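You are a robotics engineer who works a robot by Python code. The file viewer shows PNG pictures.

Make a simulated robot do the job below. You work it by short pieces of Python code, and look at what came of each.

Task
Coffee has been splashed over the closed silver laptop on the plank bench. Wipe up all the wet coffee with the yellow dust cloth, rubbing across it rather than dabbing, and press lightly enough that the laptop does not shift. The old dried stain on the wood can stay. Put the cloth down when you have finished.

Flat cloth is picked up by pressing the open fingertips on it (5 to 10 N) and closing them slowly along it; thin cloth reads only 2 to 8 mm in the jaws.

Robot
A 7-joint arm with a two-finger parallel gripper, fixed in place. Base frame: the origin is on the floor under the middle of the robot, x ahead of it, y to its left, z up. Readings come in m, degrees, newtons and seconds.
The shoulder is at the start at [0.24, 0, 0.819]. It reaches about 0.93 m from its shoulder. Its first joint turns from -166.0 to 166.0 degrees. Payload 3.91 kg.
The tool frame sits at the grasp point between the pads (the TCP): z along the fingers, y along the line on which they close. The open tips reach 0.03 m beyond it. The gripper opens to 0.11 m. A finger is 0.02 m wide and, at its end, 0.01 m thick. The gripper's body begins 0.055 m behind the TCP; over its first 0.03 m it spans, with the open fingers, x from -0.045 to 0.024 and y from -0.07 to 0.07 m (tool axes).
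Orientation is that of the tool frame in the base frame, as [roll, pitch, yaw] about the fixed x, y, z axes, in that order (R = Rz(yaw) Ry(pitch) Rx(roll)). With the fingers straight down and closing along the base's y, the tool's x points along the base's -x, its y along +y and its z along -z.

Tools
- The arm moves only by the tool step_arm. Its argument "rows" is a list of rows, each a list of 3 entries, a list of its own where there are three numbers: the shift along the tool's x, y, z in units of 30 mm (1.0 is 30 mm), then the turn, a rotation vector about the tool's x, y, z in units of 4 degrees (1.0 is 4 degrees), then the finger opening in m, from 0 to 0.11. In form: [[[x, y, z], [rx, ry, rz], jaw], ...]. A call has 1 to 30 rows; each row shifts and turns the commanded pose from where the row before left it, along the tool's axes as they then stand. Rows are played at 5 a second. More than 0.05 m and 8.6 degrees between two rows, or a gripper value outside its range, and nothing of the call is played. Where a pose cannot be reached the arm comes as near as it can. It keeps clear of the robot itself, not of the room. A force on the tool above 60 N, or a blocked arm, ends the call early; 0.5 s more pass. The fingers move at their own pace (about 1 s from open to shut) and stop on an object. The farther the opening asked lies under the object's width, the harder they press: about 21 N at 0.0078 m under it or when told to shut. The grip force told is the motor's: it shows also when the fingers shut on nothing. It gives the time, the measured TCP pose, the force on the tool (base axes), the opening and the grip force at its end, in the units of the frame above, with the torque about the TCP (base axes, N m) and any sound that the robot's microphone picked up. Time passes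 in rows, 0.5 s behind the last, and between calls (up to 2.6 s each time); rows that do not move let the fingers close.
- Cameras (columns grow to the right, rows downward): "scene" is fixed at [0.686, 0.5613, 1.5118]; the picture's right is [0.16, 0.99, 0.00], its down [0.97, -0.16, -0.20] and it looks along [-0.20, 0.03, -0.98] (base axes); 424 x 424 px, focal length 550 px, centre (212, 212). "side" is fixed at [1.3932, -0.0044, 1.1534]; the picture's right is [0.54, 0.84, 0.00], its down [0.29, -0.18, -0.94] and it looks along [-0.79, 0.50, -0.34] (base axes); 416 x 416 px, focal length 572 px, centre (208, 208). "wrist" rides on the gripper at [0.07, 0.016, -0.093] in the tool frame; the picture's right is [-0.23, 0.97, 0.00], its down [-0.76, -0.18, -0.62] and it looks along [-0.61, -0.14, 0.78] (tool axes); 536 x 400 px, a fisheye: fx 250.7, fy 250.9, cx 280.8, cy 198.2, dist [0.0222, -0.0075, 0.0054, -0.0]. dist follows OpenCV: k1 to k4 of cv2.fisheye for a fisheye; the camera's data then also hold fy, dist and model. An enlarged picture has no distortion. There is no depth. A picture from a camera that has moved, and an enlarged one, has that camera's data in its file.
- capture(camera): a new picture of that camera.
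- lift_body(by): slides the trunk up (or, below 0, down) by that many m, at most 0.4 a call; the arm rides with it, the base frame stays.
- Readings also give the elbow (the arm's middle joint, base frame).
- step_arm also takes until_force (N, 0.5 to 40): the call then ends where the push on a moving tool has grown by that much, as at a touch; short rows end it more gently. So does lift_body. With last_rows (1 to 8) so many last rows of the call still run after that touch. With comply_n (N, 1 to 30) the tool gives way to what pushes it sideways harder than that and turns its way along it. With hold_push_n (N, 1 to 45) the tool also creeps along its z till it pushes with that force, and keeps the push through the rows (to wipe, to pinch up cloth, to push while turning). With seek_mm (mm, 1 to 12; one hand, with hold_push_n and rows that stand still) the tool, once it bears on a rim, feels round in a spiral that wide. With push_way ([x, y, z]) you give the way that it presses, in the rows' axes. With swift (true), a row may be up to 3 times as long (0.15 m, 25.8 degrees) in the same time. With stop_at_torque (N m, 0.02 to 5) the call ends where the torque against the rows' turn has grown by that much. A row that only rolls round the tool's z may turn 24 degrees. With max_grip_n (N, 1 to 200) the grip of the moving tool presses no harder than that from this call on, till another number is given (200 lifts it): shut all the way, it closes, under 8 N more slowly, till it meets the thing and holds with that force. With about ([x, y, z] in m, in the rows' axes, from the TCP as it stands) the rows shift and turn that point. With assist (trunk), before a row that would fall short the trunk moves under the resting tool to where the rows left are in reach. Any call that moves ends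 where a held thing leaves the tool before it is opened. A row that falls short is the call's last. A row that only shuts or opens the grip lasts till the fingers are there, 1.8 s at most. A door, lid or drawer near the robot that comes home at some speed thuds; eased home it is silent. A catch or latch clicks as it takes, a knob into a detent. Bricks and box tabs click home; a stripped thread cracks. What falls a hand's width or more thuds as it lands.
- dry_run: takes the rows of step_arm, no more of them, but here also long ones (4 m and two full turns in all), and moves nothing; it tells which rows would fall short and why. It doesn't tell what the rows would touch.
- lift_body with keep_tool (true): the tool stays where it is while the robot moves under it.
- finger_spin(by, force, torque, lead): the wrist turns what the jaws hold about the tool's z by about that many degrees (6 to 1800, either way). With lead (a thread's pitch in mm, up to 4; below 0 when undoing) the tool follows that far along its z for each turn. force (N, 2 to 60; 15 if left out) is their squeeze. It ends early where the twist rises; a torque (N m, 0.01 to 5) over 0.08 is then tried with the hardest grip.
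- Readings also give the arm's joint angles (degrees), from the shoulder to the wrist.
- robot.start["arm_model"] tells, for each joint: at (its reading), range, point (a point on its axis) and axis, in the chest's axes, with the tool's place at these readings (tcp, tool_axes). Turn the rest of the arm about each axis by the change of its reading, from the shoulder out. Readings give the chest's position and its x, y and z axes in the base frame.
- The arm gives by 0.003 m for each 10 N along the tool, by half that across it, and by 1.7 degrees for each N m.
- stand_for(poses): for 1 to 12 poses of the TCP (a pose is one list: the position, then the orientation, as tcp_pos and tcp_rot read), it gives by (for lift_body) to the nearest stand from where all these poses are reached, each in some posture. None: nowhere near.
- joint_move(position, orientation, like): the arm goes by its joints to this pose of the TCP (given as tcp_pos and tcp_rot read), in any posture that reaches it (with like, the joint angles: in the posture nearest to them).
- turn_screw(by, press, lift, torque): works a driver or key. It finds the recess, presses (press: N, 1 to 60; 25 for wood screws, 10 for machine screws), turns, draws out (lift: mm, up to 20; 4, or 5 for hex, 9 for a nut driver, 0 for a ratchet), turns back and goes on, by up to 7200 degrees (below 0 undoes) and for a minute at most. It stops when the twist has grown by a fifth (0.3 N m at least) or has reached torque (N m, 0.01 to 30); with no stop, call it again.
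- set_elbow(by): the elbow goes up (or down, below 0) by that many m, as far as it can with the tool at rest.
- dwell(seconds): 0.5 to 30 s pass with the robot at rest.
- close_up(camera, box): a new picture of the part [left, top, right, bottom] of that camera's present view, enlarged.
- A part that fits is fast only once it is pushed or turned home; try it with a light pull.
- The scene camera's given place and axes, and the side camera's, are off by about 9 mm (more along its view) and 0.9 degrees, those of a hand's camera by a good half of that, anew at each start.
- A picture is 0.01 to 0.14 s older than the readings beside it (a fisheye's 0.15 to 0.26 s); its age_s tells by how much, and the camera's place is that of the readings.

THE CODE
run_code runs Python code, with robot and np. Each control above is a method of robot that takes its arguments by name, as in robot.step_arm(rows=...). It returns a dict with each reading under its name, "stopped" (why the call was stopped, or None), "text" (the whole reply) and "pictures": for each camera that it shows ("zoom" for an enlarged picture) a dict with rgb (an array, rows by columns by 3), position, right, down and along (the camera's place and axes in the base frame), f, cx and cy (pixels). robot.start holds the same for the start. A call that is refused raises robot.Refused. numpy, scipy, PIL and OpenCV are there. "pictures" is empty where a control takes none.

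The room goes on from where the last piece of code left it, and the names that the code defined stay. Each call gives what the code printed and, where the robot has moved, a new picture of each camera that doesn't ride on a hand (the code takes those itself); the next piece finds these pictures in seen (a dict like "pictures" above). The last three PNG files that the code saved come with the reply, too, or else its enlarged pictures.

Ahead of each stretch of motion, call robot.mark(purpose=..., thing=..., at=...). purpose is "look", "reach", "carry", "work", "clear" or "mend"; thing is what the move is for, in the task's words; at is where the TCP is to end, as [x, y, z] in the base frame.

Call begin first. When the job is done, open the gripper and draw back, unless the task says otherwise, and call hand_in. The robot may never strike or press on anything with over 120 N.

Request:
begin()

```text
The code runs in /workdir/runs/start0.
clock: 0.0
tcp_pos: [0.3476, 0.5684, 0.8757]
tcp_rot: [-179.9, 0.0, -179.9]
wrist_force: [0.4, 0.3, 0.0]
moment: [-0.02, -0.01, -0.02]
gripper_width: 0.1101
grasp_force: 0.0
joint angles: [-41.8, 113.5, -80.9, 68.4, -70.6, 106.3, -65.1]
elbow: [0.4626, 0.2472, 0.9681]
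trunk travel left (down, up): [-0.334, 0.348]
chest position: [0.1398, -0.0001, 0.8194]
chest axes: [[1.0, 0.0, 0.0], [0.0, 1.0, 0.0], [0.0, 0.0, 1.0]]
at 0 s; pictures: scene, side
```

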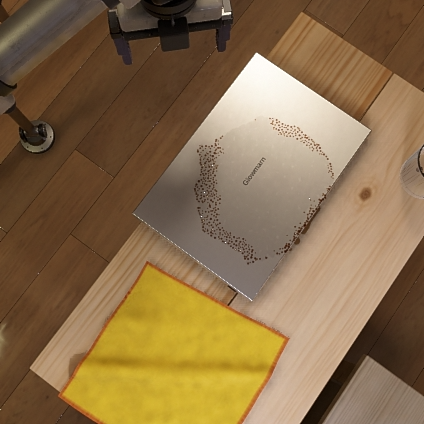

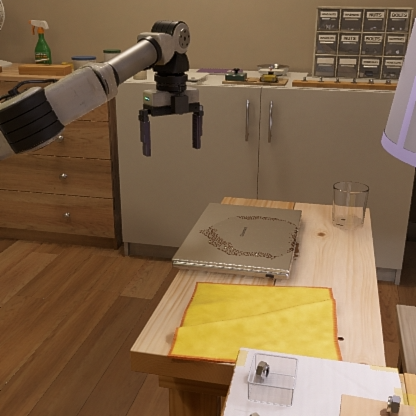

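```python
from PIL import Image
import json
print({k:v for k,v in robot.start.items() if k not in('pictures','text')})
for k,p in robot.start['pictures'].items():
    print(k,{a:b for a,b in p.items() if a!='rgb'})
def save(p,n,s=1):
    im=Image.fromarray(np.asarray(p['rgb']).astype('uint8'))
    if s!=1: im=im.resize((int(im.width*s),int(im.height*s)),Image.LANCZOS)
    im.save(n)
z1=robot.close_up(camera='scene',box=[120,40,390,310])['pictures']['zoom']
z2=robot.close_up(camera='side',box=[150,170,390,410])['pictures']['zoom']
w=robot.capture(camera='wrist')['pictures']['wrist']
for p in (z1,z2,w): print(p['rgb'].shape,{a:b for a,b in p.items() if a!='rgb'})
save(z1,'z1.png');save(z2,'z2.png');save(w,'w.png',2)
```

```text
{'stopped': None, 'clock': 0.0, 'tcp_pos': [0.3476, 0.5684, 0.8757], 'tcp_rot': [-179.9, 0.0, -179.9], 'wrist_force': [0.4, 0.3, 0.0], 'moment': [-0.02, -0.01, -0.02], 'gripper_width': 0.1101, 'grasp_force': 0.0, 'joint angles': [-41.8, 113.5, -80.9, 68.4, -70.6, 106.3, -65.1], 'elbow': [0.4626, 0.2472, 0.9681], 'trunk travel left (down, up)': [-0.334, 0.348], 'chest position': [0.1398, -0.0001, 0.8194], 'chest axes': [[1.0, 0.0, 0.0], [0.0, 1.0, 0.0], [0.0, 0.0, 1.0]], 'arm_model': {'at': [-41.8, 113.53, -80.93, 68.43, -70.62, 106.32, -65.1], 'range': [[-164.0, 164.0], [-66.0, 124.0], [-147.0, 147.0], [2.0, 147.0], [-164.0, 164.0], [-115.0, 115.0], [-172.0, 172.0]], 'point': [[0.1, 0.0, 0.1], [0.1, 0.0, 0.0], [0.1738, 0.066, 0.0431], [0.3212, 0.2445, 0.1488], [0.3061, 0.3558, 0.1925], [0.2071, 0.5688, 0.2613], [0.2071, 0.5688, 0.1913]], 'axis': [[0.0, 0.0, -1.0], [0.6666, -0.7454, 0.0], [0.6834, 0.6112, 0.3993], [-0.1888, -0.3804, 0.9054], [-0.4045, 0.8702, 0.2813], [-0.9068, -0.4216, 0.0003], [-0.0004, 0.0001, -1.0]], 'slides': [False, False, False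, False, False, False, False], 'tcp': [0.207, 0.5688, 0.0563], 'tool_axes': [[-1.0, -0.0005, 0.0004], [-0.0005, 1.0, 0.0001], [-0.0004, 0.0001, -1.0]]}}
scene {'position': array([0.686 , 0.5613, 1.5118]), 'right': array([0.1605, 0.987 , 0.    ]), 'down': array([ 0.9675, -0.1573, -0.1979]), 'along': array([-0.1953,  0.0318, -0.9802]), 'f': 550.0, 'cx': 212.0, 'cy': 212.0, 'age_s': 0.115}
wrist {'position': array([0.2769, 0.5847, 0.9691]), 'right': array([2.259e-01, 9.742e-01, 7.000e-04]), 'down': array([ 0.7624, -0.1772,  0.6224]), 'along': array([ 0.6064, -0.14  , -0.7827]), 'f': 250.7, 'cx': 280.8, 'cy': 198.2, 'fy': 250.9, 'dist': array([ 0.0222, -0.0075,  0.0054, -0.    ]), 'model': 'fisheye', 'age_s': 0.243}
side {'position': array([ 1.3932, -0.0044,  1.1534]), 'right': array([0.5371, 0.8435, 0.    ]), 'down': array([ 0.2896, -0.1844, -0.9392]), 'along': array([-0.7922,  0.5044, -0.3434]), 'f': 571.5, 'cx': 208.0, 'cy': 208.0, 'age_s': 0.128}
(424, 424, 3) {'position': array([0.686 , 0.5613, 1.5118]), 'right': array([0.1605, 0.987 , 0.    ]), 'down': array([ 0.9675, -0.1573, -0.1979]), 'along': array([-0.1953,  0.0318, -0.9802]), 'f': 863.6, 'cx': 144.5, 'cy': 270.1, 'age_s': 0.115}
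(416, 416, 3) {'position': array([ 1.3932, -0.0044,  1.1534]), 'right': array([0.5371, 0.8435, 0.    ]), 'down': array([ 0.2896, -0.1844, -0.9392]), 'along': array([-0.7922,  0.5044, -0.3434]), 'f': 990.6, 'cx': 100.5, 'cy': 65.9, 'age_s': 0.128}
(400, 536, 3) {'position': array([0.2769, 0.5847, 0.9691]), 'right': array([2.259e-01, 9.742e-01, 7.000e-04]), 'down': array([ 0.7624, -0.1772,  0.6224]), 'along': array([ 0.6064, -0.14  , -0.7827]), 'f': 250.7, 'cx': 280.8, 'cy': 198.2, 'fy': 250.9, 'dist': array([ 0.0222, -0.0075,  0.0054, -0.    ]), 'model': 'fisheye', 'age_s': 0.243}
at 0 s; pictures: z1.png, z2.png, w.png
```

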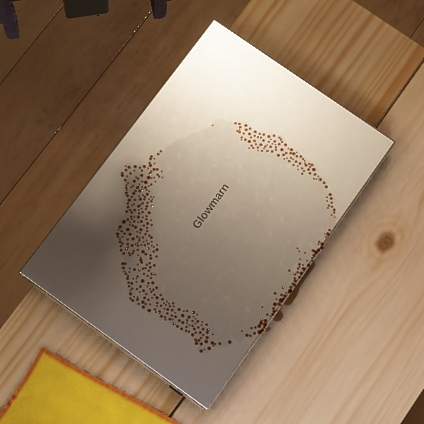

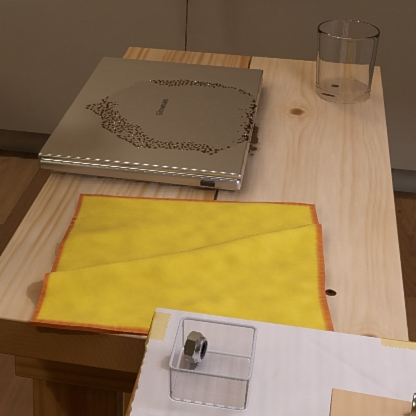

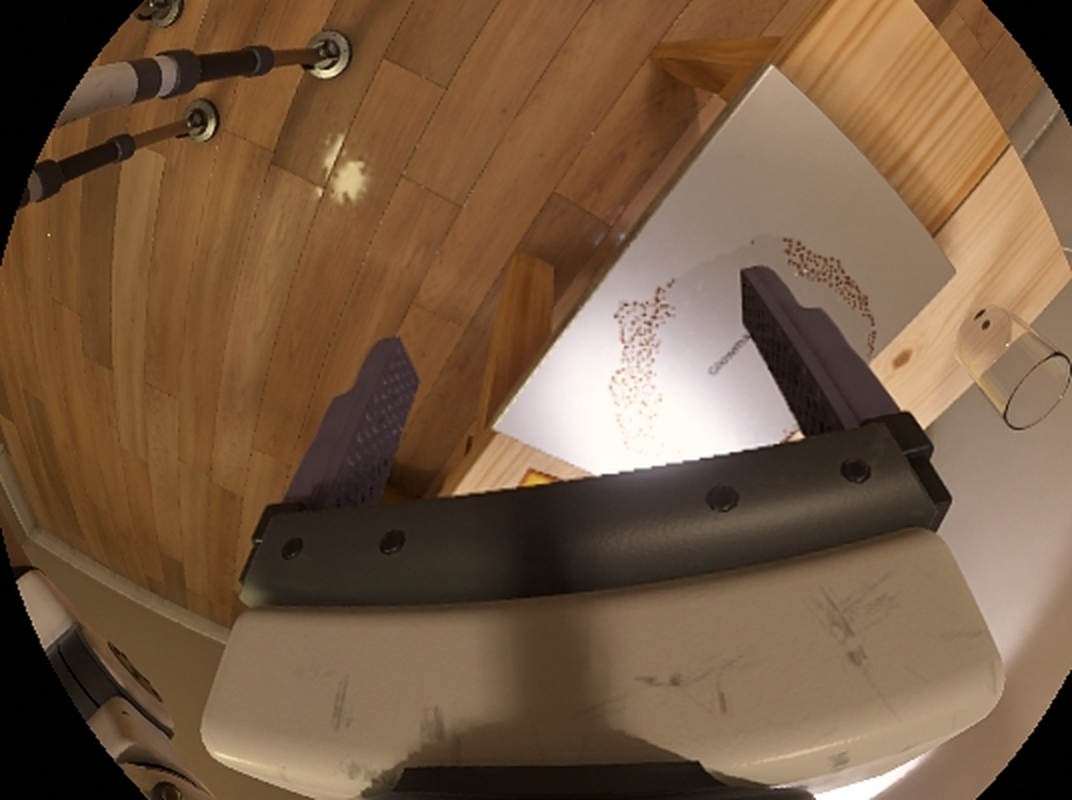

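```python
z3=robot.close_up(camera='scene',box=[270,180,350,260])['pictures']['zoom']
z4=robot.close_up(camera='side',box=[260,205,330,275])['pictures']['zoom']
z5=robot.close_up(camera='scene',box=[20,164,300,424])['pictures']['zoom']
save(z3,'z3.png',2);save(z4,'z4.png',2);save(z5,'z5.png',2)
```

```text
at 0 s; pictures: z3.png, z4.png, z5.png
```

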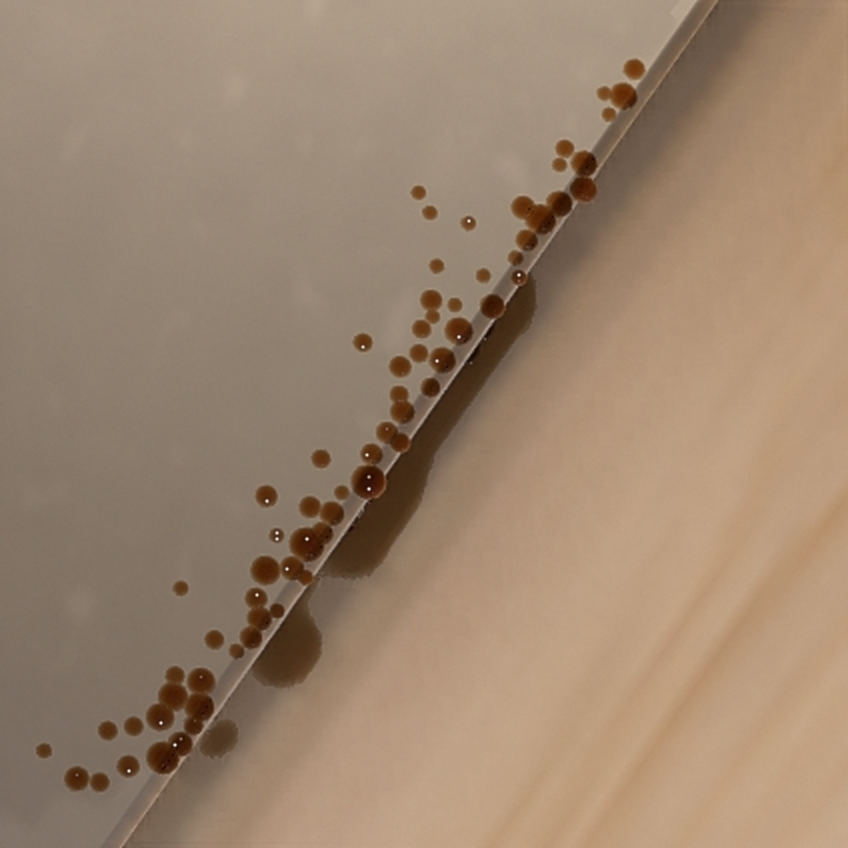

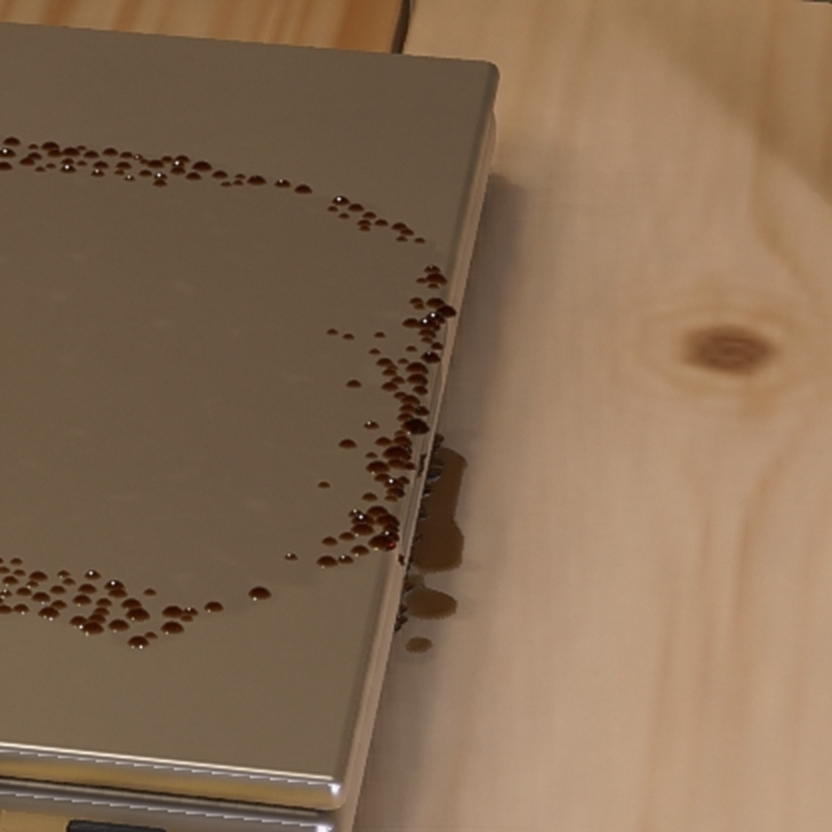

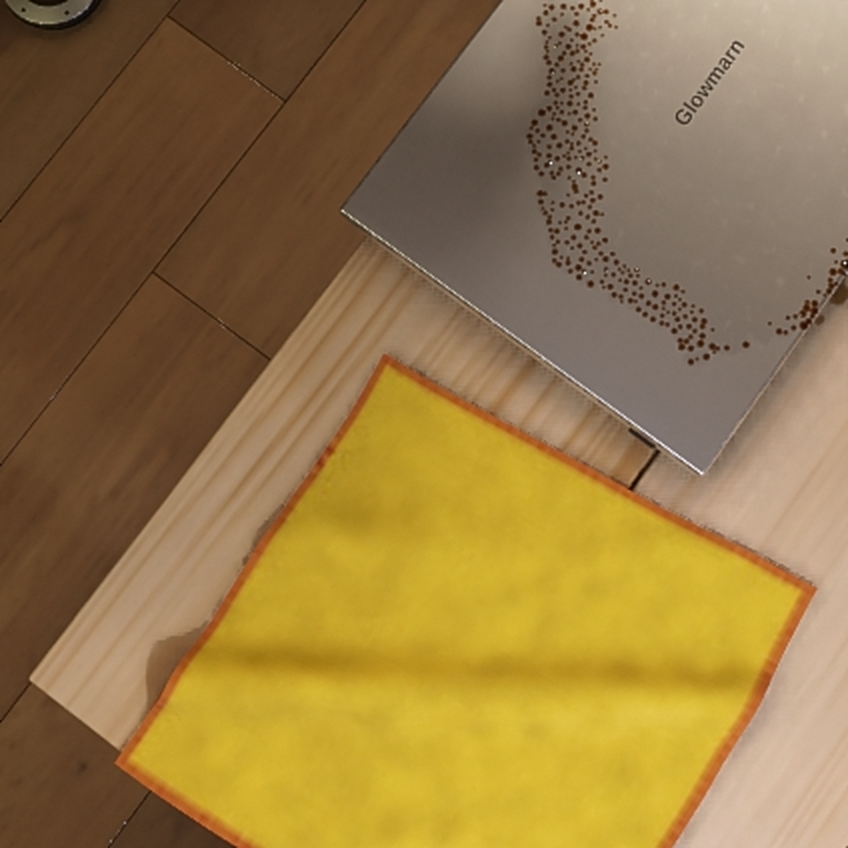

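```python
z6=robot.close_up(camera='side',box=[280,230,315,265])['pictures']['zoom']
z7=robot.close_up(camera='side',box=[150,275,250,375])['pictures']['zoom']
z8=robot.close_up(camera='scene',box=[185,105,345,275])['pictures']['zoom']
save(z6,'z6.png',2);save(z7,'z7.png',2);save(z8,'z8.png',2.4)
```

```text
at 0 s; pictures: z6.png, z7.png, z8.png
```

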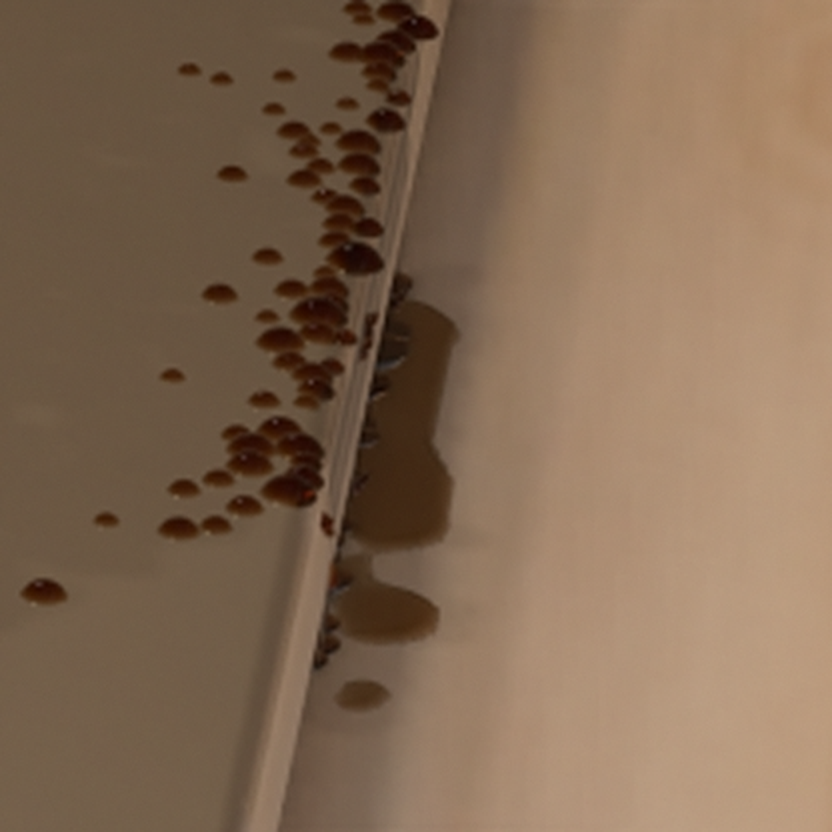

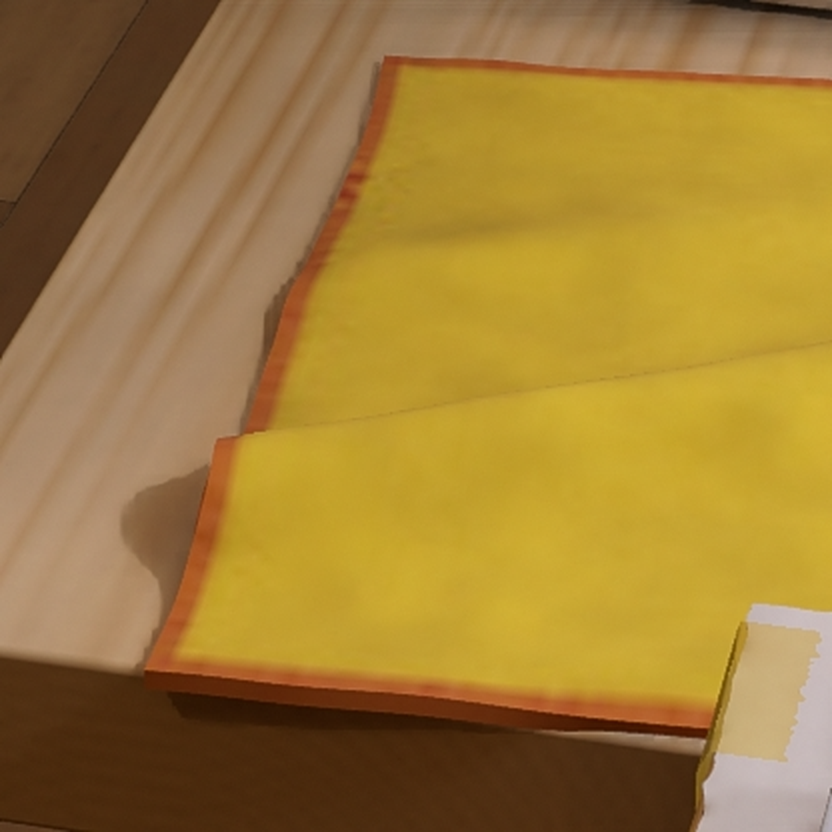

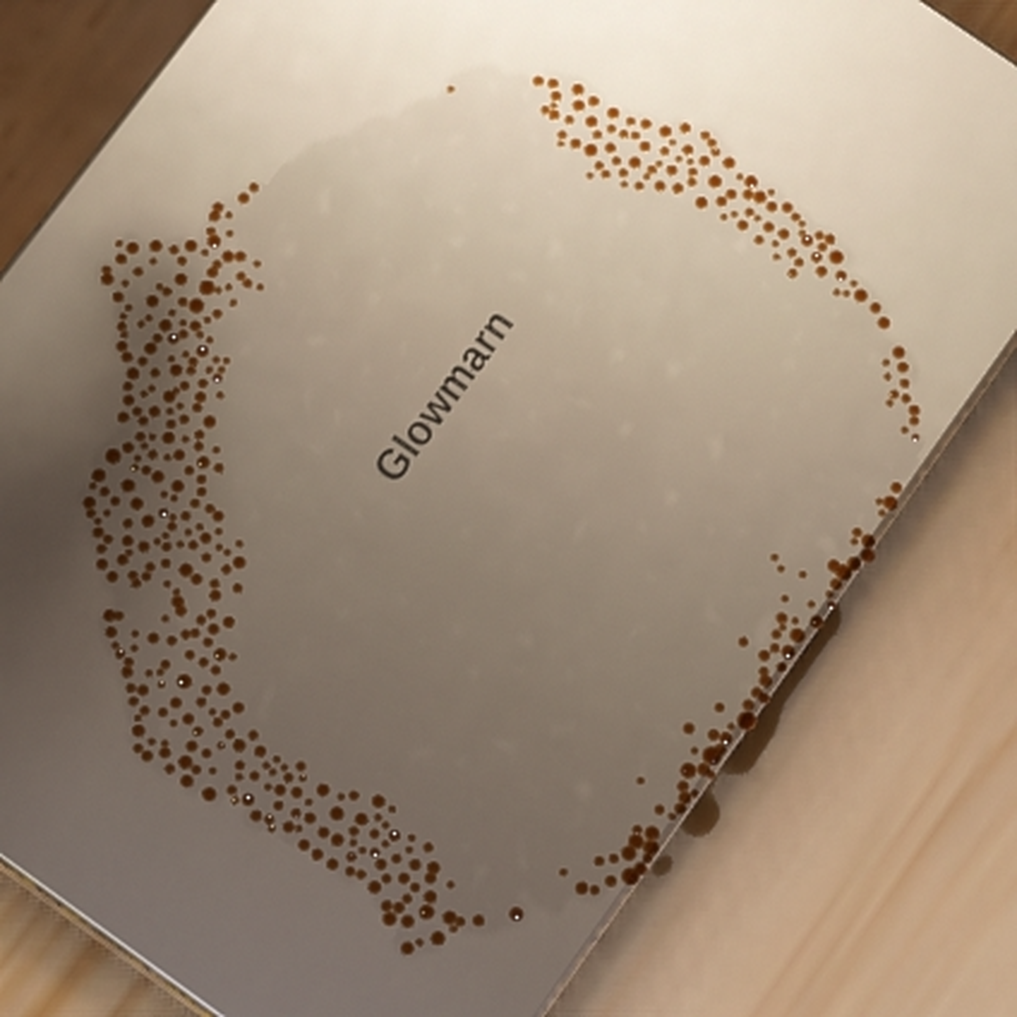

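```python
import cv2
S0=robot.start['pictures']
def tile(cam,pts,h=12,name='t.png'):
    ims=[];zs=[]
    for (u,v) in pts:
        W=424 if cam=='scene' else 416
        l=int(min(max(u-h,0),W-2*h));t=int(min(max(v-h,0),W-2*h))
        z=robot.close_up(camera=cam,box=[l,t,l+2*h,t+2*h])['pictures']['zoom']
        ims.append(cv2.resize(np.asarray(z['rgb']),(360,360)));zs.append((l,t,2*h/360))
    while len(ims)%4: ims.append(np.zeros_like(ims[0]))
    Image.fromarray(np.vstack([np.hstack(ims[i:i+4]) for i in range(0,len(ims),4)])).save(name)
    print(zs);return zs
a=tile('scene',[(257,53),(370,130),(252,301),(133,214),(147,262),(289,339),(58,396),(30,369)],name='t1.png')
b=tile('side',[(208,203),(302,211),(289,272),(172,259),(196,282),(331,288),(167,356),(131,349)],name='t2.png')
```

```text
[(245, 41, 0.06666666666666667), (358, 118, 0.06666666666666667), (240, 289, 0.06666666666666667), (121, 202, 0.06666666666666667), (135, 250, 0.06666666666666667), (277, 327, 0.06666666666666667), (46, 384, 0.06666666666666667), (18, 357, 0.06666666666666667)]
[(196, 191, 0.06666666666666667), (290, 199, 0.06666666666666667), (277, 260, 0.06666666666666667), (160, 247, 0.06666666666666667), (184, 270, 0.06666666666666667), (319, 276, 0.06666666666666667), (155, 344, 0.06666666666666667), (119, 337, 0.06666666666666667)]
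at 0 s; pictures: t1.png, t2.png
```

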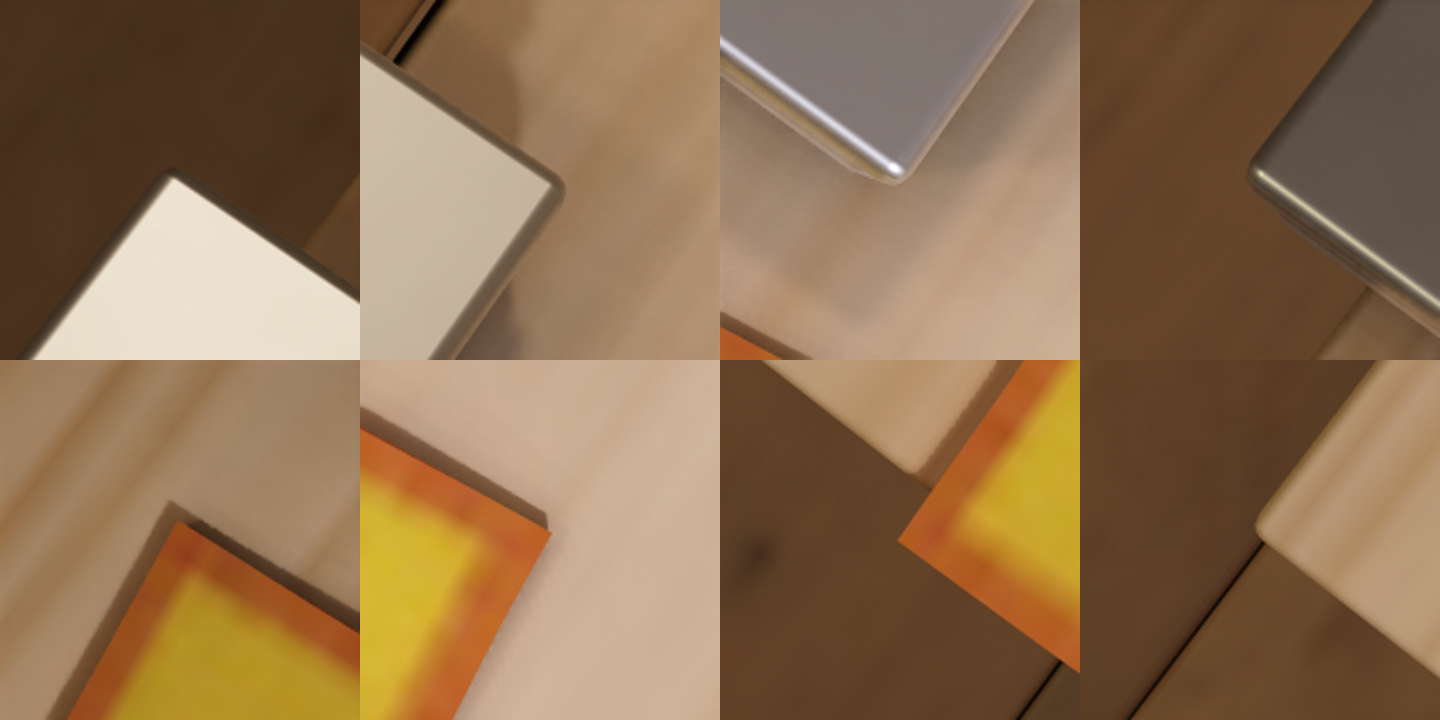

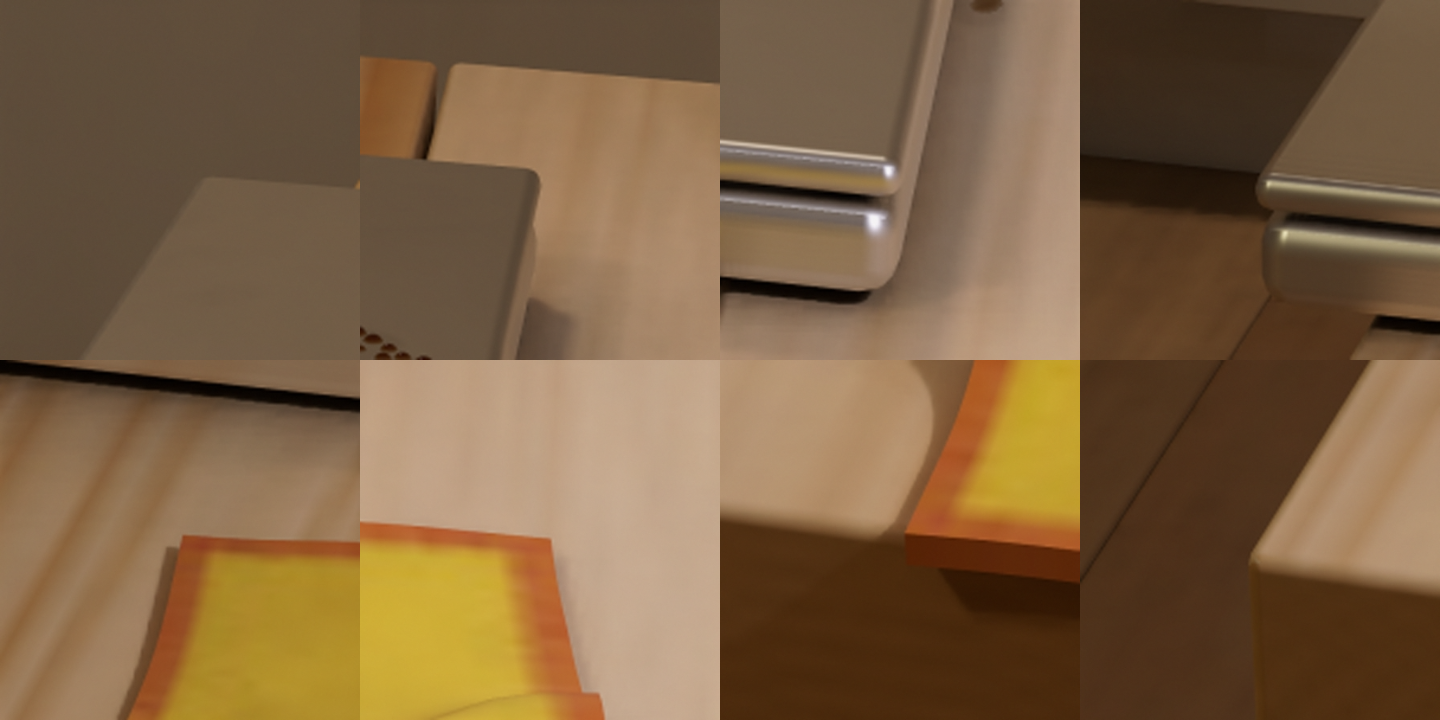

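```python
def ray(p,u,v):
    if p.get('model')=='fisheye':
        K=np.array([[p['f'],0,p['cx']],[0,p['fy'],p['cy']],[0,0,1.]])
        x,y=cv2.fisheye.undistortPoints(np.array([[[u,v]]],float),K,np.array(p['dist'],float))[0,0]
    else: x,y=(u-p['cx'])/p['f'],(v-p['cy'])/p['f']
    d=np.array(p['along'])+x*np.array(p['right'])+y*np.array(p['down'])
    return np.array(p['position'],float),d/np.linalg.norm(d)
def proj(p,X):
    d=np.array(X)-p['position'];c=np.array([d@p['right'],d@p['down'],d@p['along']])
    if p.get('model')=='fisheye':
        r=np.hypot(c[0],c[1]);th=np.arctan2(r,c[2]);k=p['dist'];td=th*(1+k[0]*th**2+k[1]*th**4+k[2]*th**6+k[3]*th**8)
        return np.array([p['cx']+p['f']*td*c[0]/r,p['cy']+p['fy']*td*c[1]/r])
    return np.array([p['cx']+p['f']*c[0]/c[2],p['cy']+p['f']*c[1]/c[2]])
def tri(rs):
    A=sum(np.eye(3)-np.outer(d,d) for o,d in rs);b=sum((np.eye(3)-np.outer(d,d))@o for o,d in rs)
    X=np.linalg.solve(A,b);return X,[round(float(np.linalg.norm(np.cross(X-o,d))),4) for o,d in rs]
def onz(p,u,v,z):
    o,d=ray(p,u,v);return o+d*(z-o[2])/d[2]
np.set_printoptions(precision=4,suppress=True)
pa=[(173,174),(555-360,187),(897-720,170),(1258-1080,174),(180,520-360),(551-360,533-360),(898-720,541-360),(1258-1080,527-360)]
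pb=[(205,178),(533-360,170),(890-720,157),(1268-1080,175),(183,535-360),(551-360,539-360),(906-720,534-360),(1254-1080,555-360)]
PA=[(a[i][0]+pa[i][0]*a[i][2],a[i][1]+pa[i][1]*a[i][2]) for i in range(8)]
PB=[(b[i][0]+pb[i][0]*b[i][2],b[i][1]+pb[i][1]*b[i][2]) for i in range(8)]
PW={0:(773/2,66/2),1:(955/2,271/2),3:(494/2,428/2),4:(528/2,470/2)}
for i in range(8):
    rs=[ray(S0['scene'],*PA[i]),ray(S0['side'],*PB[i])]
    X,e=tri(rs);print(i,X,e,proj(w,X)*2)
    if i in PW: print('   ',tri(rs+[ray(w,*PW[i])]),np.array(PW[i])*2)
for s in (-1,1):
    X=np.array([0.3476,0.5684+s*0.06,0.8757-0.03]);print(proj(S0['scene'],X),proj(S0['side'],X),proj(w,X)*2)
c=tile('scene',[(127,58),(221,46)],h=16,name='t1.png')
d=tile('side',[(147,150),(198,143)],h=16,name='t2.png')
```

```text
0 [0.274  0.7068 0.6829] [0.0054, 0.0054] [779.9703  22.4765]
    (array([0.2903, 0.6984, 0.6942]), [0.0127, 0.0065, 0.0085]) [773.  66.]
1 [0.4343 0.8631 0.6813] [0.0057, 0.0057] [972.4488 250.875 ]
    (array([0.4434, 0.8531, 0.6869]), [0.0107, 0.0069, 0.0095]) [955. 271.]
2 [0.666  0.629  0.6817] [0.0049, 0.0049] [700.0179 512.7462]
3 [0.5072 0.4723 0.6835] [0.0054, 0.0054] [485.8624 419.6554]
    (array([0.5103, 0.4737, 0.6865]), [0.0077, 0.004, 0.0048]) [494. 428.]
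4 [0.5797 0.4815 0.6627] [0.0053, 0.0053] [524.8534 462.8704]
    (array([0.5822, 0.4818, 0.666 ]), [0.0066, 0.0047, 0.003]) [528. 470.]
5 [0.731  0.6773 0.6605] [0.0052, 0.0052] [741.477  525.1107]
6 [0.7566 0.3244 0.6628] [0.0051, 0.0051] [440.7658 580.2837]
7 [0.7103 0.2867 0.66  ] [0.0052, 0.0052] [396.8338 559.7963]
[130.3222  68.4197] [146.1633 156.0685] [375.1205 366.4416]
[221.087  54.783] [195.3106 148.4854] [766.6148 288.8357]
[(111, 42, 0.08888888888888889), (205, 30, 0.08888888888888889)]
[(131, 134, 0.08888888888888889), (182, 127, 0.08888888888888889)]
at 0 s; pictures: t1.png, t2.png
```

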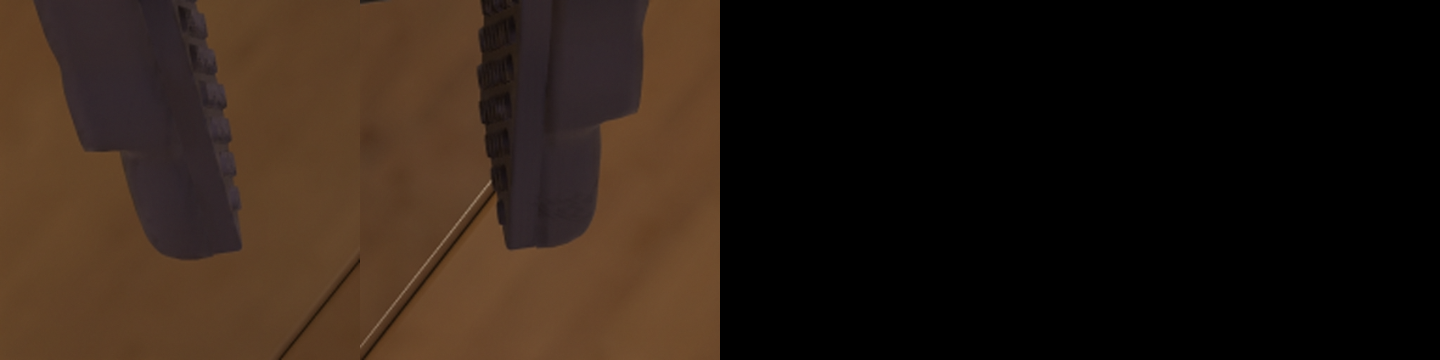

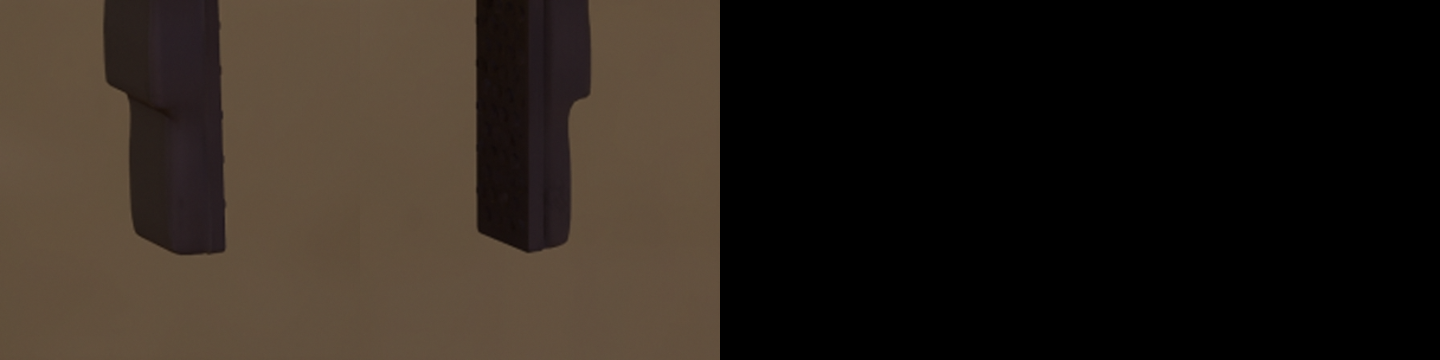

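```python
from scipy.optimize import least_squares
from scipy.spatial.transform import Rotation as Rot
def adj(p,x):
    q=dict(p);R=Rot.from_rotvec(x[3:6]).as_matrix()
    q['position']=np.array(p['position'])+x[:3]
    for k in('right','down','along'): q[k]=R@np.array(p[k])
    return q
known=[('scene',[0.3576,0.5134,0.8457],(132.4,64.1)),('scene',[0.3576,0.6234,0.8457],(218.2,52.0)),
       ('side',[0.3576,0.5134,0.8457],(151.0,156.4)),('side',[0.3576,0.6234,0.8457],(197.0,149.4))]
zknown={}
def res(x):
    C={'scene':adj(S0['scene'],x[:6]),'side':adj(S0['side'],x[6:12]),'wrist':adj(w,x[12:18])}
    P=x[18:].reshape(-1,3);r=[]
    for i in range(8):
        r+=list((proj(C['scene'],P[i])-PA[i])/0.4)+list((proj(C['side'],P[i])-PB[i])/0.4)
        if i in PW: r+=list((proj(C['wrist'],P[i])-PW[i])/1.0)
    for cam,X,uv in known: r+=list((proj(C[cam],X)-uv)/0.8)
    r+=list((P[:4,2]-P[:4,2].mean())/0.0007)+[(P[4,2]-P[5,2])/0.001]
    for i,z in zknown.items(): r.append((P[i,2]-z)/0.001)
    r+=list(x[:3]/0.007)+list(x[3:6]/0.010)+list(x[6:9]/0.007)+list(x[9:12]/0.010)+list(x[12:15]/0.004)+list(x[15:18]/0.006)
    return np.array(r)
x0=np.r_[np.zeros(18),np.concatenate([tri([ray(S0['scene'],*PA[i]),ray(S0['side'],*PB[i])])[0] for i in range(8)])]
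sol=least_squares(res,x0);xs=sol.x
print(sol.cost,xs[:18].reshape(3,6));P=xs[18:].reshape(-1,3);print(P)
print(np.sqrt(np.diag(np.linalg.inv(sol.jac.T@sol.jac)))[18:].reshape(-1,3))
print([np.linalg.norm(P[i]-P[(i+1)%4]) for i in range(4)],np.linalg.norm(P[4]-P[5]),np.linalg.norm(P[4]-P[6]))
SC=lambda p:adj(p,xs[:6]); SI=lambda p:adj(p,xs[6:12])
zs=robot.close_up(camera='side',box=[200,0,416,216])['pictures']['zoom'];save(zs,'zs.png',2)
zs=robot.close_up(camera='side',box=[200,200,416,416])['pictures']['zoom'];save(zs,'zs2.png',2)
save(S0['scene'],'sc.png',2)
```

```text
11.79356244236363 [[-0.0007 -0.0023 -0.0076  0.0036 -0.0148 -0.0002]
 [-0.0047  0.0011 -0.0002 -0.     -0.0021  0.0011]
 [-0.0073 -0.002   0.0108  0.001  -0.0012  0.0027]]
[[0.2907 0.7002 0.6871]
 [0.4469 0.854  0.6866]
 [0.6744 0.6248 0.6867]
 [0.5181 0.4702 0.6867]
 [0.5897 0.4792 0.6668]
 [0.7386 0.6725 0.6664]
 [0.7644 0.3241 0.6675]
 [0.7189 0.287  0.6644]]
[[0.0018 0.0015 0.0019]
 [0.0018 0.0021 0.002 ]
 [0.0018 0.0016 0.002 ]
 [0.0015 0.0013 0.0019]
 [0.0017 0.0014 0.002 ]
 [0.0021 0.0019 0.0022]
 [0.0025 0.0022 0.0023]
 [0.0024 0.0022 0.0023]]
[np.float64(0.2192379870503064), np.float64(0.3229239404926871), np.float64(0.2198504687343239), np.float64(0.3234422830086771)] 0.24392327450036846 0.23357191008467482
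at 0 s; pictures: zs.png, zs2.png, sc.png
```

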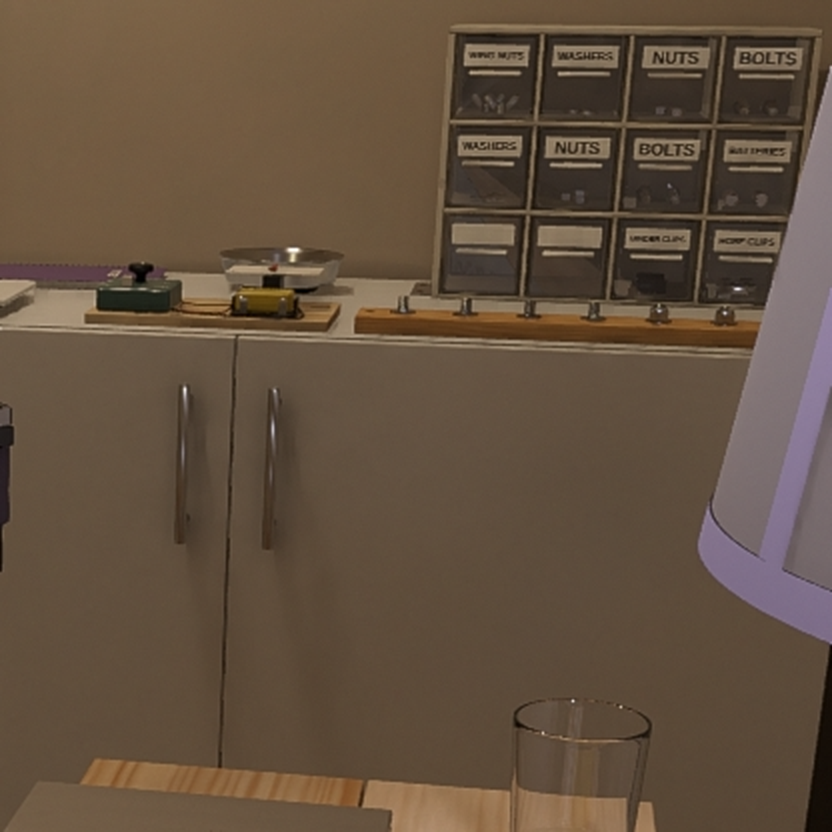

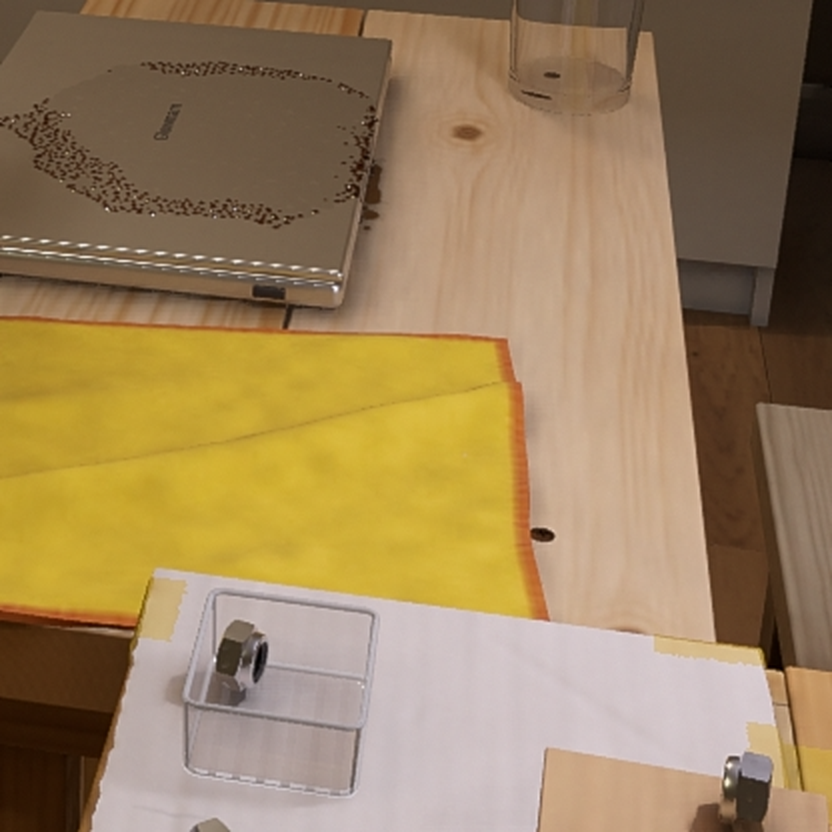

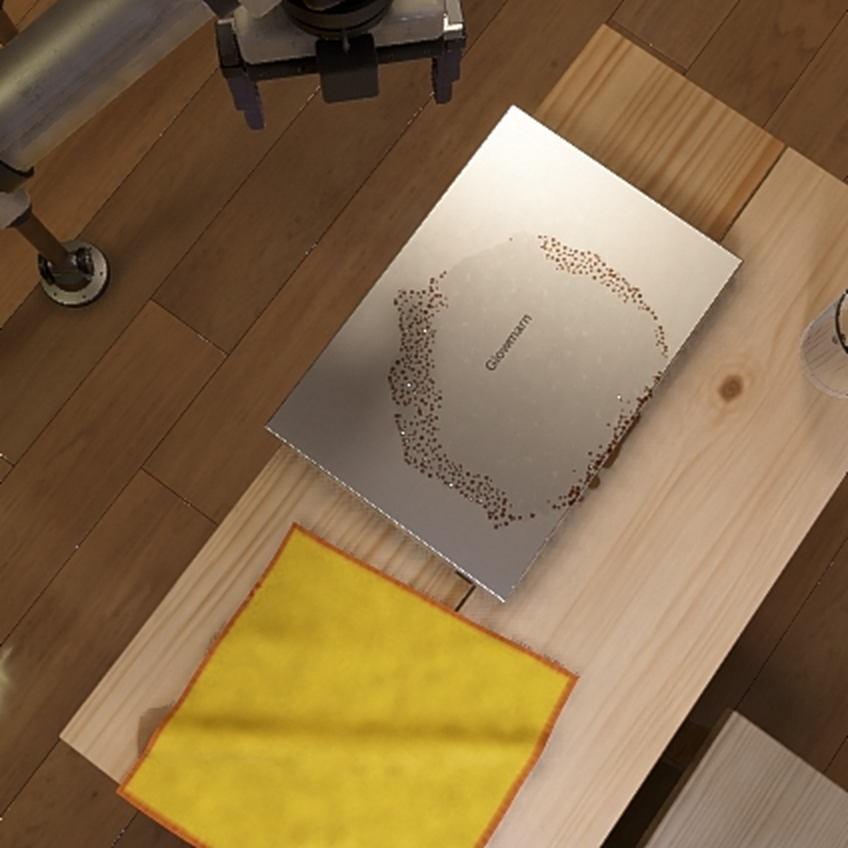

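```python
L0=P[:4].mean(0);ZL=L0[2]
eu=(P[0]-P[3]+P[1]-P[2]);eu[2]=0;eu/=np.linalg.norm(eu);ev=np.array([eu[1],-eu[0],0])
print(L0,eu,ev)
def W(u,v,z=None): 
    X=L0+u*eu+v*ev
    if z is not None: X[2]=z
    return X
def UV(X): d=np.array(X)-L0;return np.array([d@eu,d@ev])
def rect(p,z,ur=(-0.5,0.3),vr=(-0.2,0.3),s=1500,grid=True):
    us=np.arange(ur[1],ur[0],-1/s);vs=np.arange(vr[1],vr[0],-1/s)
    U,V=np.meshgrid(us,vs);X=L0+U[...,None]*eu+V[...,None]*ev;X[...,2]=z
    d=X-p['position'];cx=d@p['right'];cy=d@p['down'];cz=d@p['along']
    if p.get('model')=='fisheye':
        r=np.hypot(cx,cy);th=np.arctan2(r,cz);k=p['dist'];td=th*(1+k[0]*th**2+k[1]*th**4+k[2]*th**6)
        mx=p['cx']+p['f']*td*cx/r;my=p['cy']+p['fy']*td*cy/r
    else: mx=p['cx']+p['f']*cx/cz;my=p['cy']+p['f']*cy/cz
    im=cv2.remap(np.asarray(p['rgb']),(mx-.5).astype('f4'),(my-.5).astype('f4'),cv2.INTER_CUBIC)
    if grid:
        for u in np.arange(-0.5,0.31,0.05):
            x=int((ur[1]-u)*s);cv2.putText(im,'%.2f'%u,(x-15,12),0,0.4,(0,255,255))
            for v in np.arange(-0.2,0.31,0.05):
                y=int((vr[1]-v)*s);cv2.drawMarker(im,(x,y),(0,200,255),0,6);cv2.putText(im,'%.2f'%v,(0,y+4),0,0.4,(0,255,255))
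    return im
Image.fromarray(rect(SC(S0['scene']),0.667)).save('r1.png')
Image.fromarray(rect(SC(z1),ZL,(-0.18,0.18),(-0.13,0.14),3000)).save('r2.png')
SH=np.array([0.24,0,0.819]);print('shoulder uv',UV(SH))
im=np.asarray(z8['rgb']).astype(float);m=(im[...,0]>1.9*im[...,2]+10)&(im[...,0]<190)
pts=np.array([onz(SC(z8),x+.5,y+.5,ZL) for y,x in zip(*np.nonzero(m))]);uv=np.array([UV(p) for p in pts])
k=(abs(uv[:,0])<0.15)&(abs(uv[:,1])<0.109);pts=pts[k];uv=uv[k];COF=uv
print(uv.min(0),uv.max(0));dd=np.linalg.norm((pts-SH)[:,:2],axis=1);print(dd.min(),dd.max(),uv[dd.argmax()])
print('glass',onz(SI(S0['side']),348,222,0.664),UV(onz(SI(S0['side']),348,222,0.664)))
```

```text
[0.4825 0.6623 0.6868] [-0.7038  0.7104  0.    ] [0.7104 0.7038 0.    ]
shoulder uv [-0.2998 -0.6384]
[-0.1219 -0.0913] [0.0984 0.109 ]
0.613500070974621 0.8260847573503577 [0.0665 0.102 ]
glass [0.5191 0.9356 0.664 ] [0.1684 0.2183]
at 0 s; pictures: r1.png, r2.png
```

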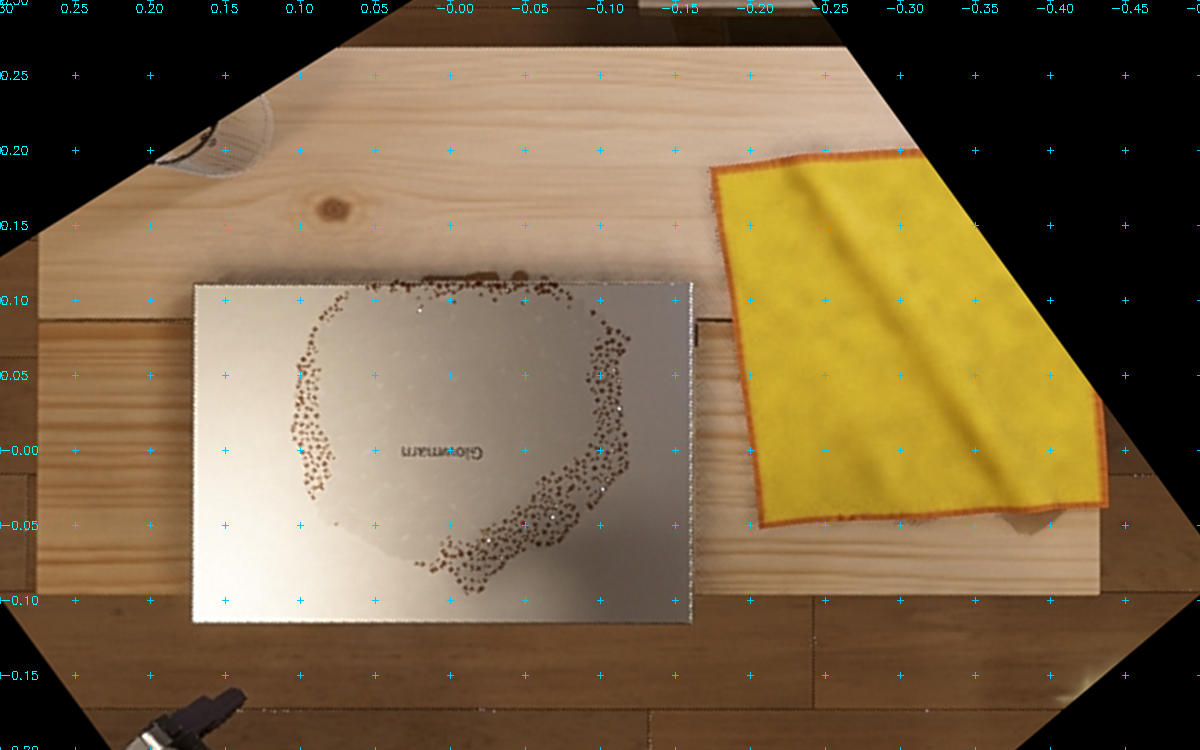

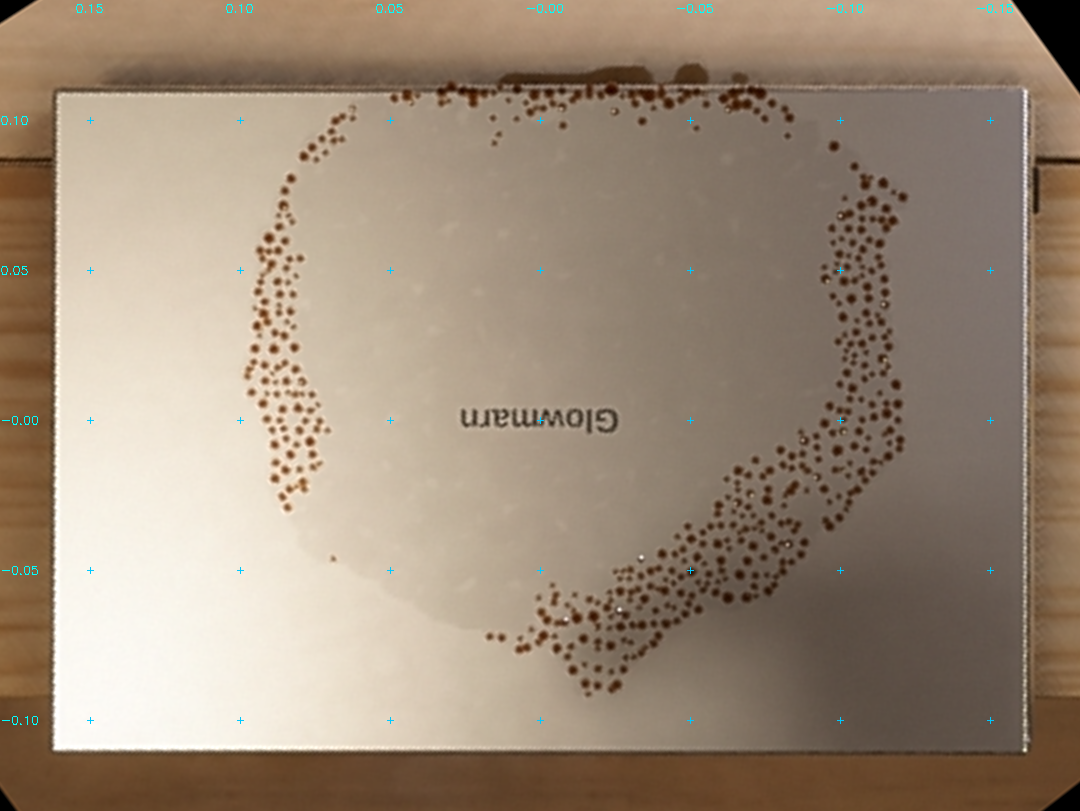

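```python
def RT(az,t):
    a=np.array([np.cos(np.radians(az)),np.sin(np.radians(az)),0]);t=np.radians(t);Z=np.array([0,0,1.])
    z=np.sin(t)*a-np.cos(t)*Z;x=np.cos(t)*a+np.sin(t)*Z
    return np.c_[x,np.cross(z,x),z]
def pose_tip(tip,az,t):
    R=RT(az,t);return np.array(tip)-0.03*R[:,2],R
def cur(r): return np.array(r['tcp_pos']),Rot.from_euler('xyz',r['tcp_rot'],degrees=True).as_matrix()
def tipof(r): p,R=cur(r);return p+0.03*R[:,2]
def mkrows(start,poses,jaws):
    p,R=start;rows=[]
    if np.isscalar(jaws): jaws=[jaws]*len(poses)
    for (q,Q),j in zip(poses,jaws):
        rows.append([(R.T@(q-p)/0.03).tolist(),(np.degrees(Rot.from_matrix(R.T@Q).as_rotvec())/4).tolist(),float(j)]);p,R=q,Q
    return rows
def lim(rows): return max(np.linalg.norm(r[0]) for r in rows)*.03,max(np.linalg.norm(r[1]) for r in rows)*4
def ease(n): s=np.arange(1,n+1)/n;return s*s*(3-2*s)
def bez(ps,s):
    ps=[np.array(p,float) for p in ps]
    while len(ps)>1: ps=[(1-s)*ps[i]+s*ps[i+1] for i in range(len(ps)-1)]
    return ps[0]
def show(r): print({k:r[k] for k in r if k not in('pictures','text','chest axes')});t=tipof(r);print('tip',t,'uv',UV(t))
last=robot.start
G=W(-0.305,0.090,0.667);AZ=75;TG=12
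t0=tipof(last);ss=ease(21)
poses=[pose_tip(bez([t0,t0*0.5+G*0.5+[0,0,0.085],G+[0,0,0.13],G+[0,0,0.022]],s),180+(AZ-180)*min(1,s/0.93),TG*s) for s in ss]
rowsA=mkrows(cur(last),poses,[0.11-0.03*min(1,s*1.5) for s in ss]);print(lim(rowsA))
print(robot.dry_run(rows=rowsA)['text'])
for t in (25,30,35,40):
    ps=[pose_tip(W(u,v,0.70),72,t) for u,v in[(0,0),(-0.12,0.105),(0,0.105),(0.06,0.105),(0.1,0.09),(0.11,0.105),(0.11,-0.09),(-0.13,-0.09)]]
    print(t,robot.dry_run(rows=mkrows(cur(last),ps,0.11))['text'])
```

```text
(np.float64(0.03846343661349571), np.float64(8.103734629440595))
every row is in reach
25 would fall short: row 4, 5, 6 (row 4: the arm is stretched; short by 0.02 m and 0.0 degrees; another posture of the arm reaches the last pose; with assist the robot looks for a place from which the rows are in reach)
30 would fall short: row 6 (row 6: the arm is stretched; short by 0.014 m and 0.0 degrees; another posture of the arm reaches the last pose; with assist the robot looks for a place from which the rows are in reach)
35 every row is in reach
40 every row is in reach
at 0 s; pictures: scene, side
```

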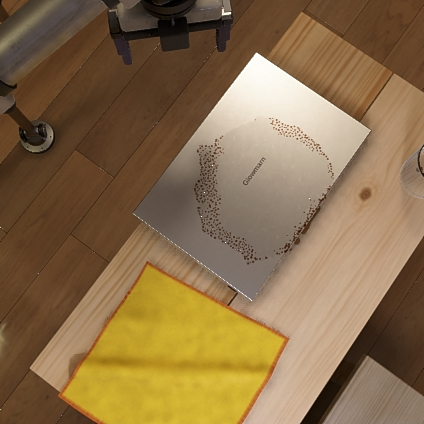

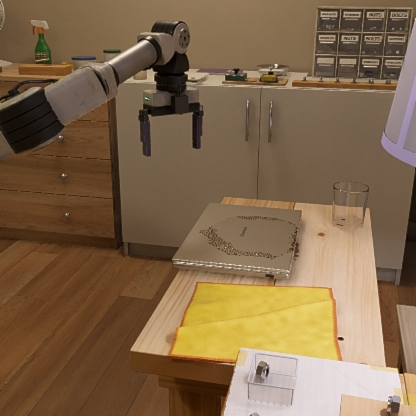

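```python
robot.mark(purpose='reach',thing='yellow dust cloth',at=pose_tip(G,AZ,TG)[0].tolist())
last=robot.step_arm(rows=rowsA);show(last);print(poses[-1][0])
w1=robot.capture(camera='wrist')['pictures']['wrist'];save(w1,'w.png',2)
save(robot.close_up(camera='side',box=[150,170,390,410])['pictures']['zoom'],'z2.png',2)
```

```text
{'stopped': None, 'clock': 4.7, 'tcp_pos': [0.759, 0.5024, 0.7172], 'tcp_rot': [-179.7, -11.8, 74.9], 'wrist_force': [-0.3, -0.9, -0.2], 'moment': [-0.01, -0.01, 0.0], 'gripper_width': 0.0802, 'grasp_force': 0.0, 'joint angles': [-20.2, 99.6, -91.8, 43.7, -79.6, 84.0, -10.9], 'elbow': [0.5609, 0.1576, 0.8789], "joints allow a turn about the tool's z of": [180.0, -160.0], 'trunk travel left (down, up)': [-0.334, 0.348], 'chest position': [0.1398, -0.0001, 0.8194]}
tip [0.7604 0.5084 0.6878] uv [-0.305   0.0891]
[0.7595 0.503  0.7183]
at 5 s; pictures: scene, side, w.png, z2.png
```

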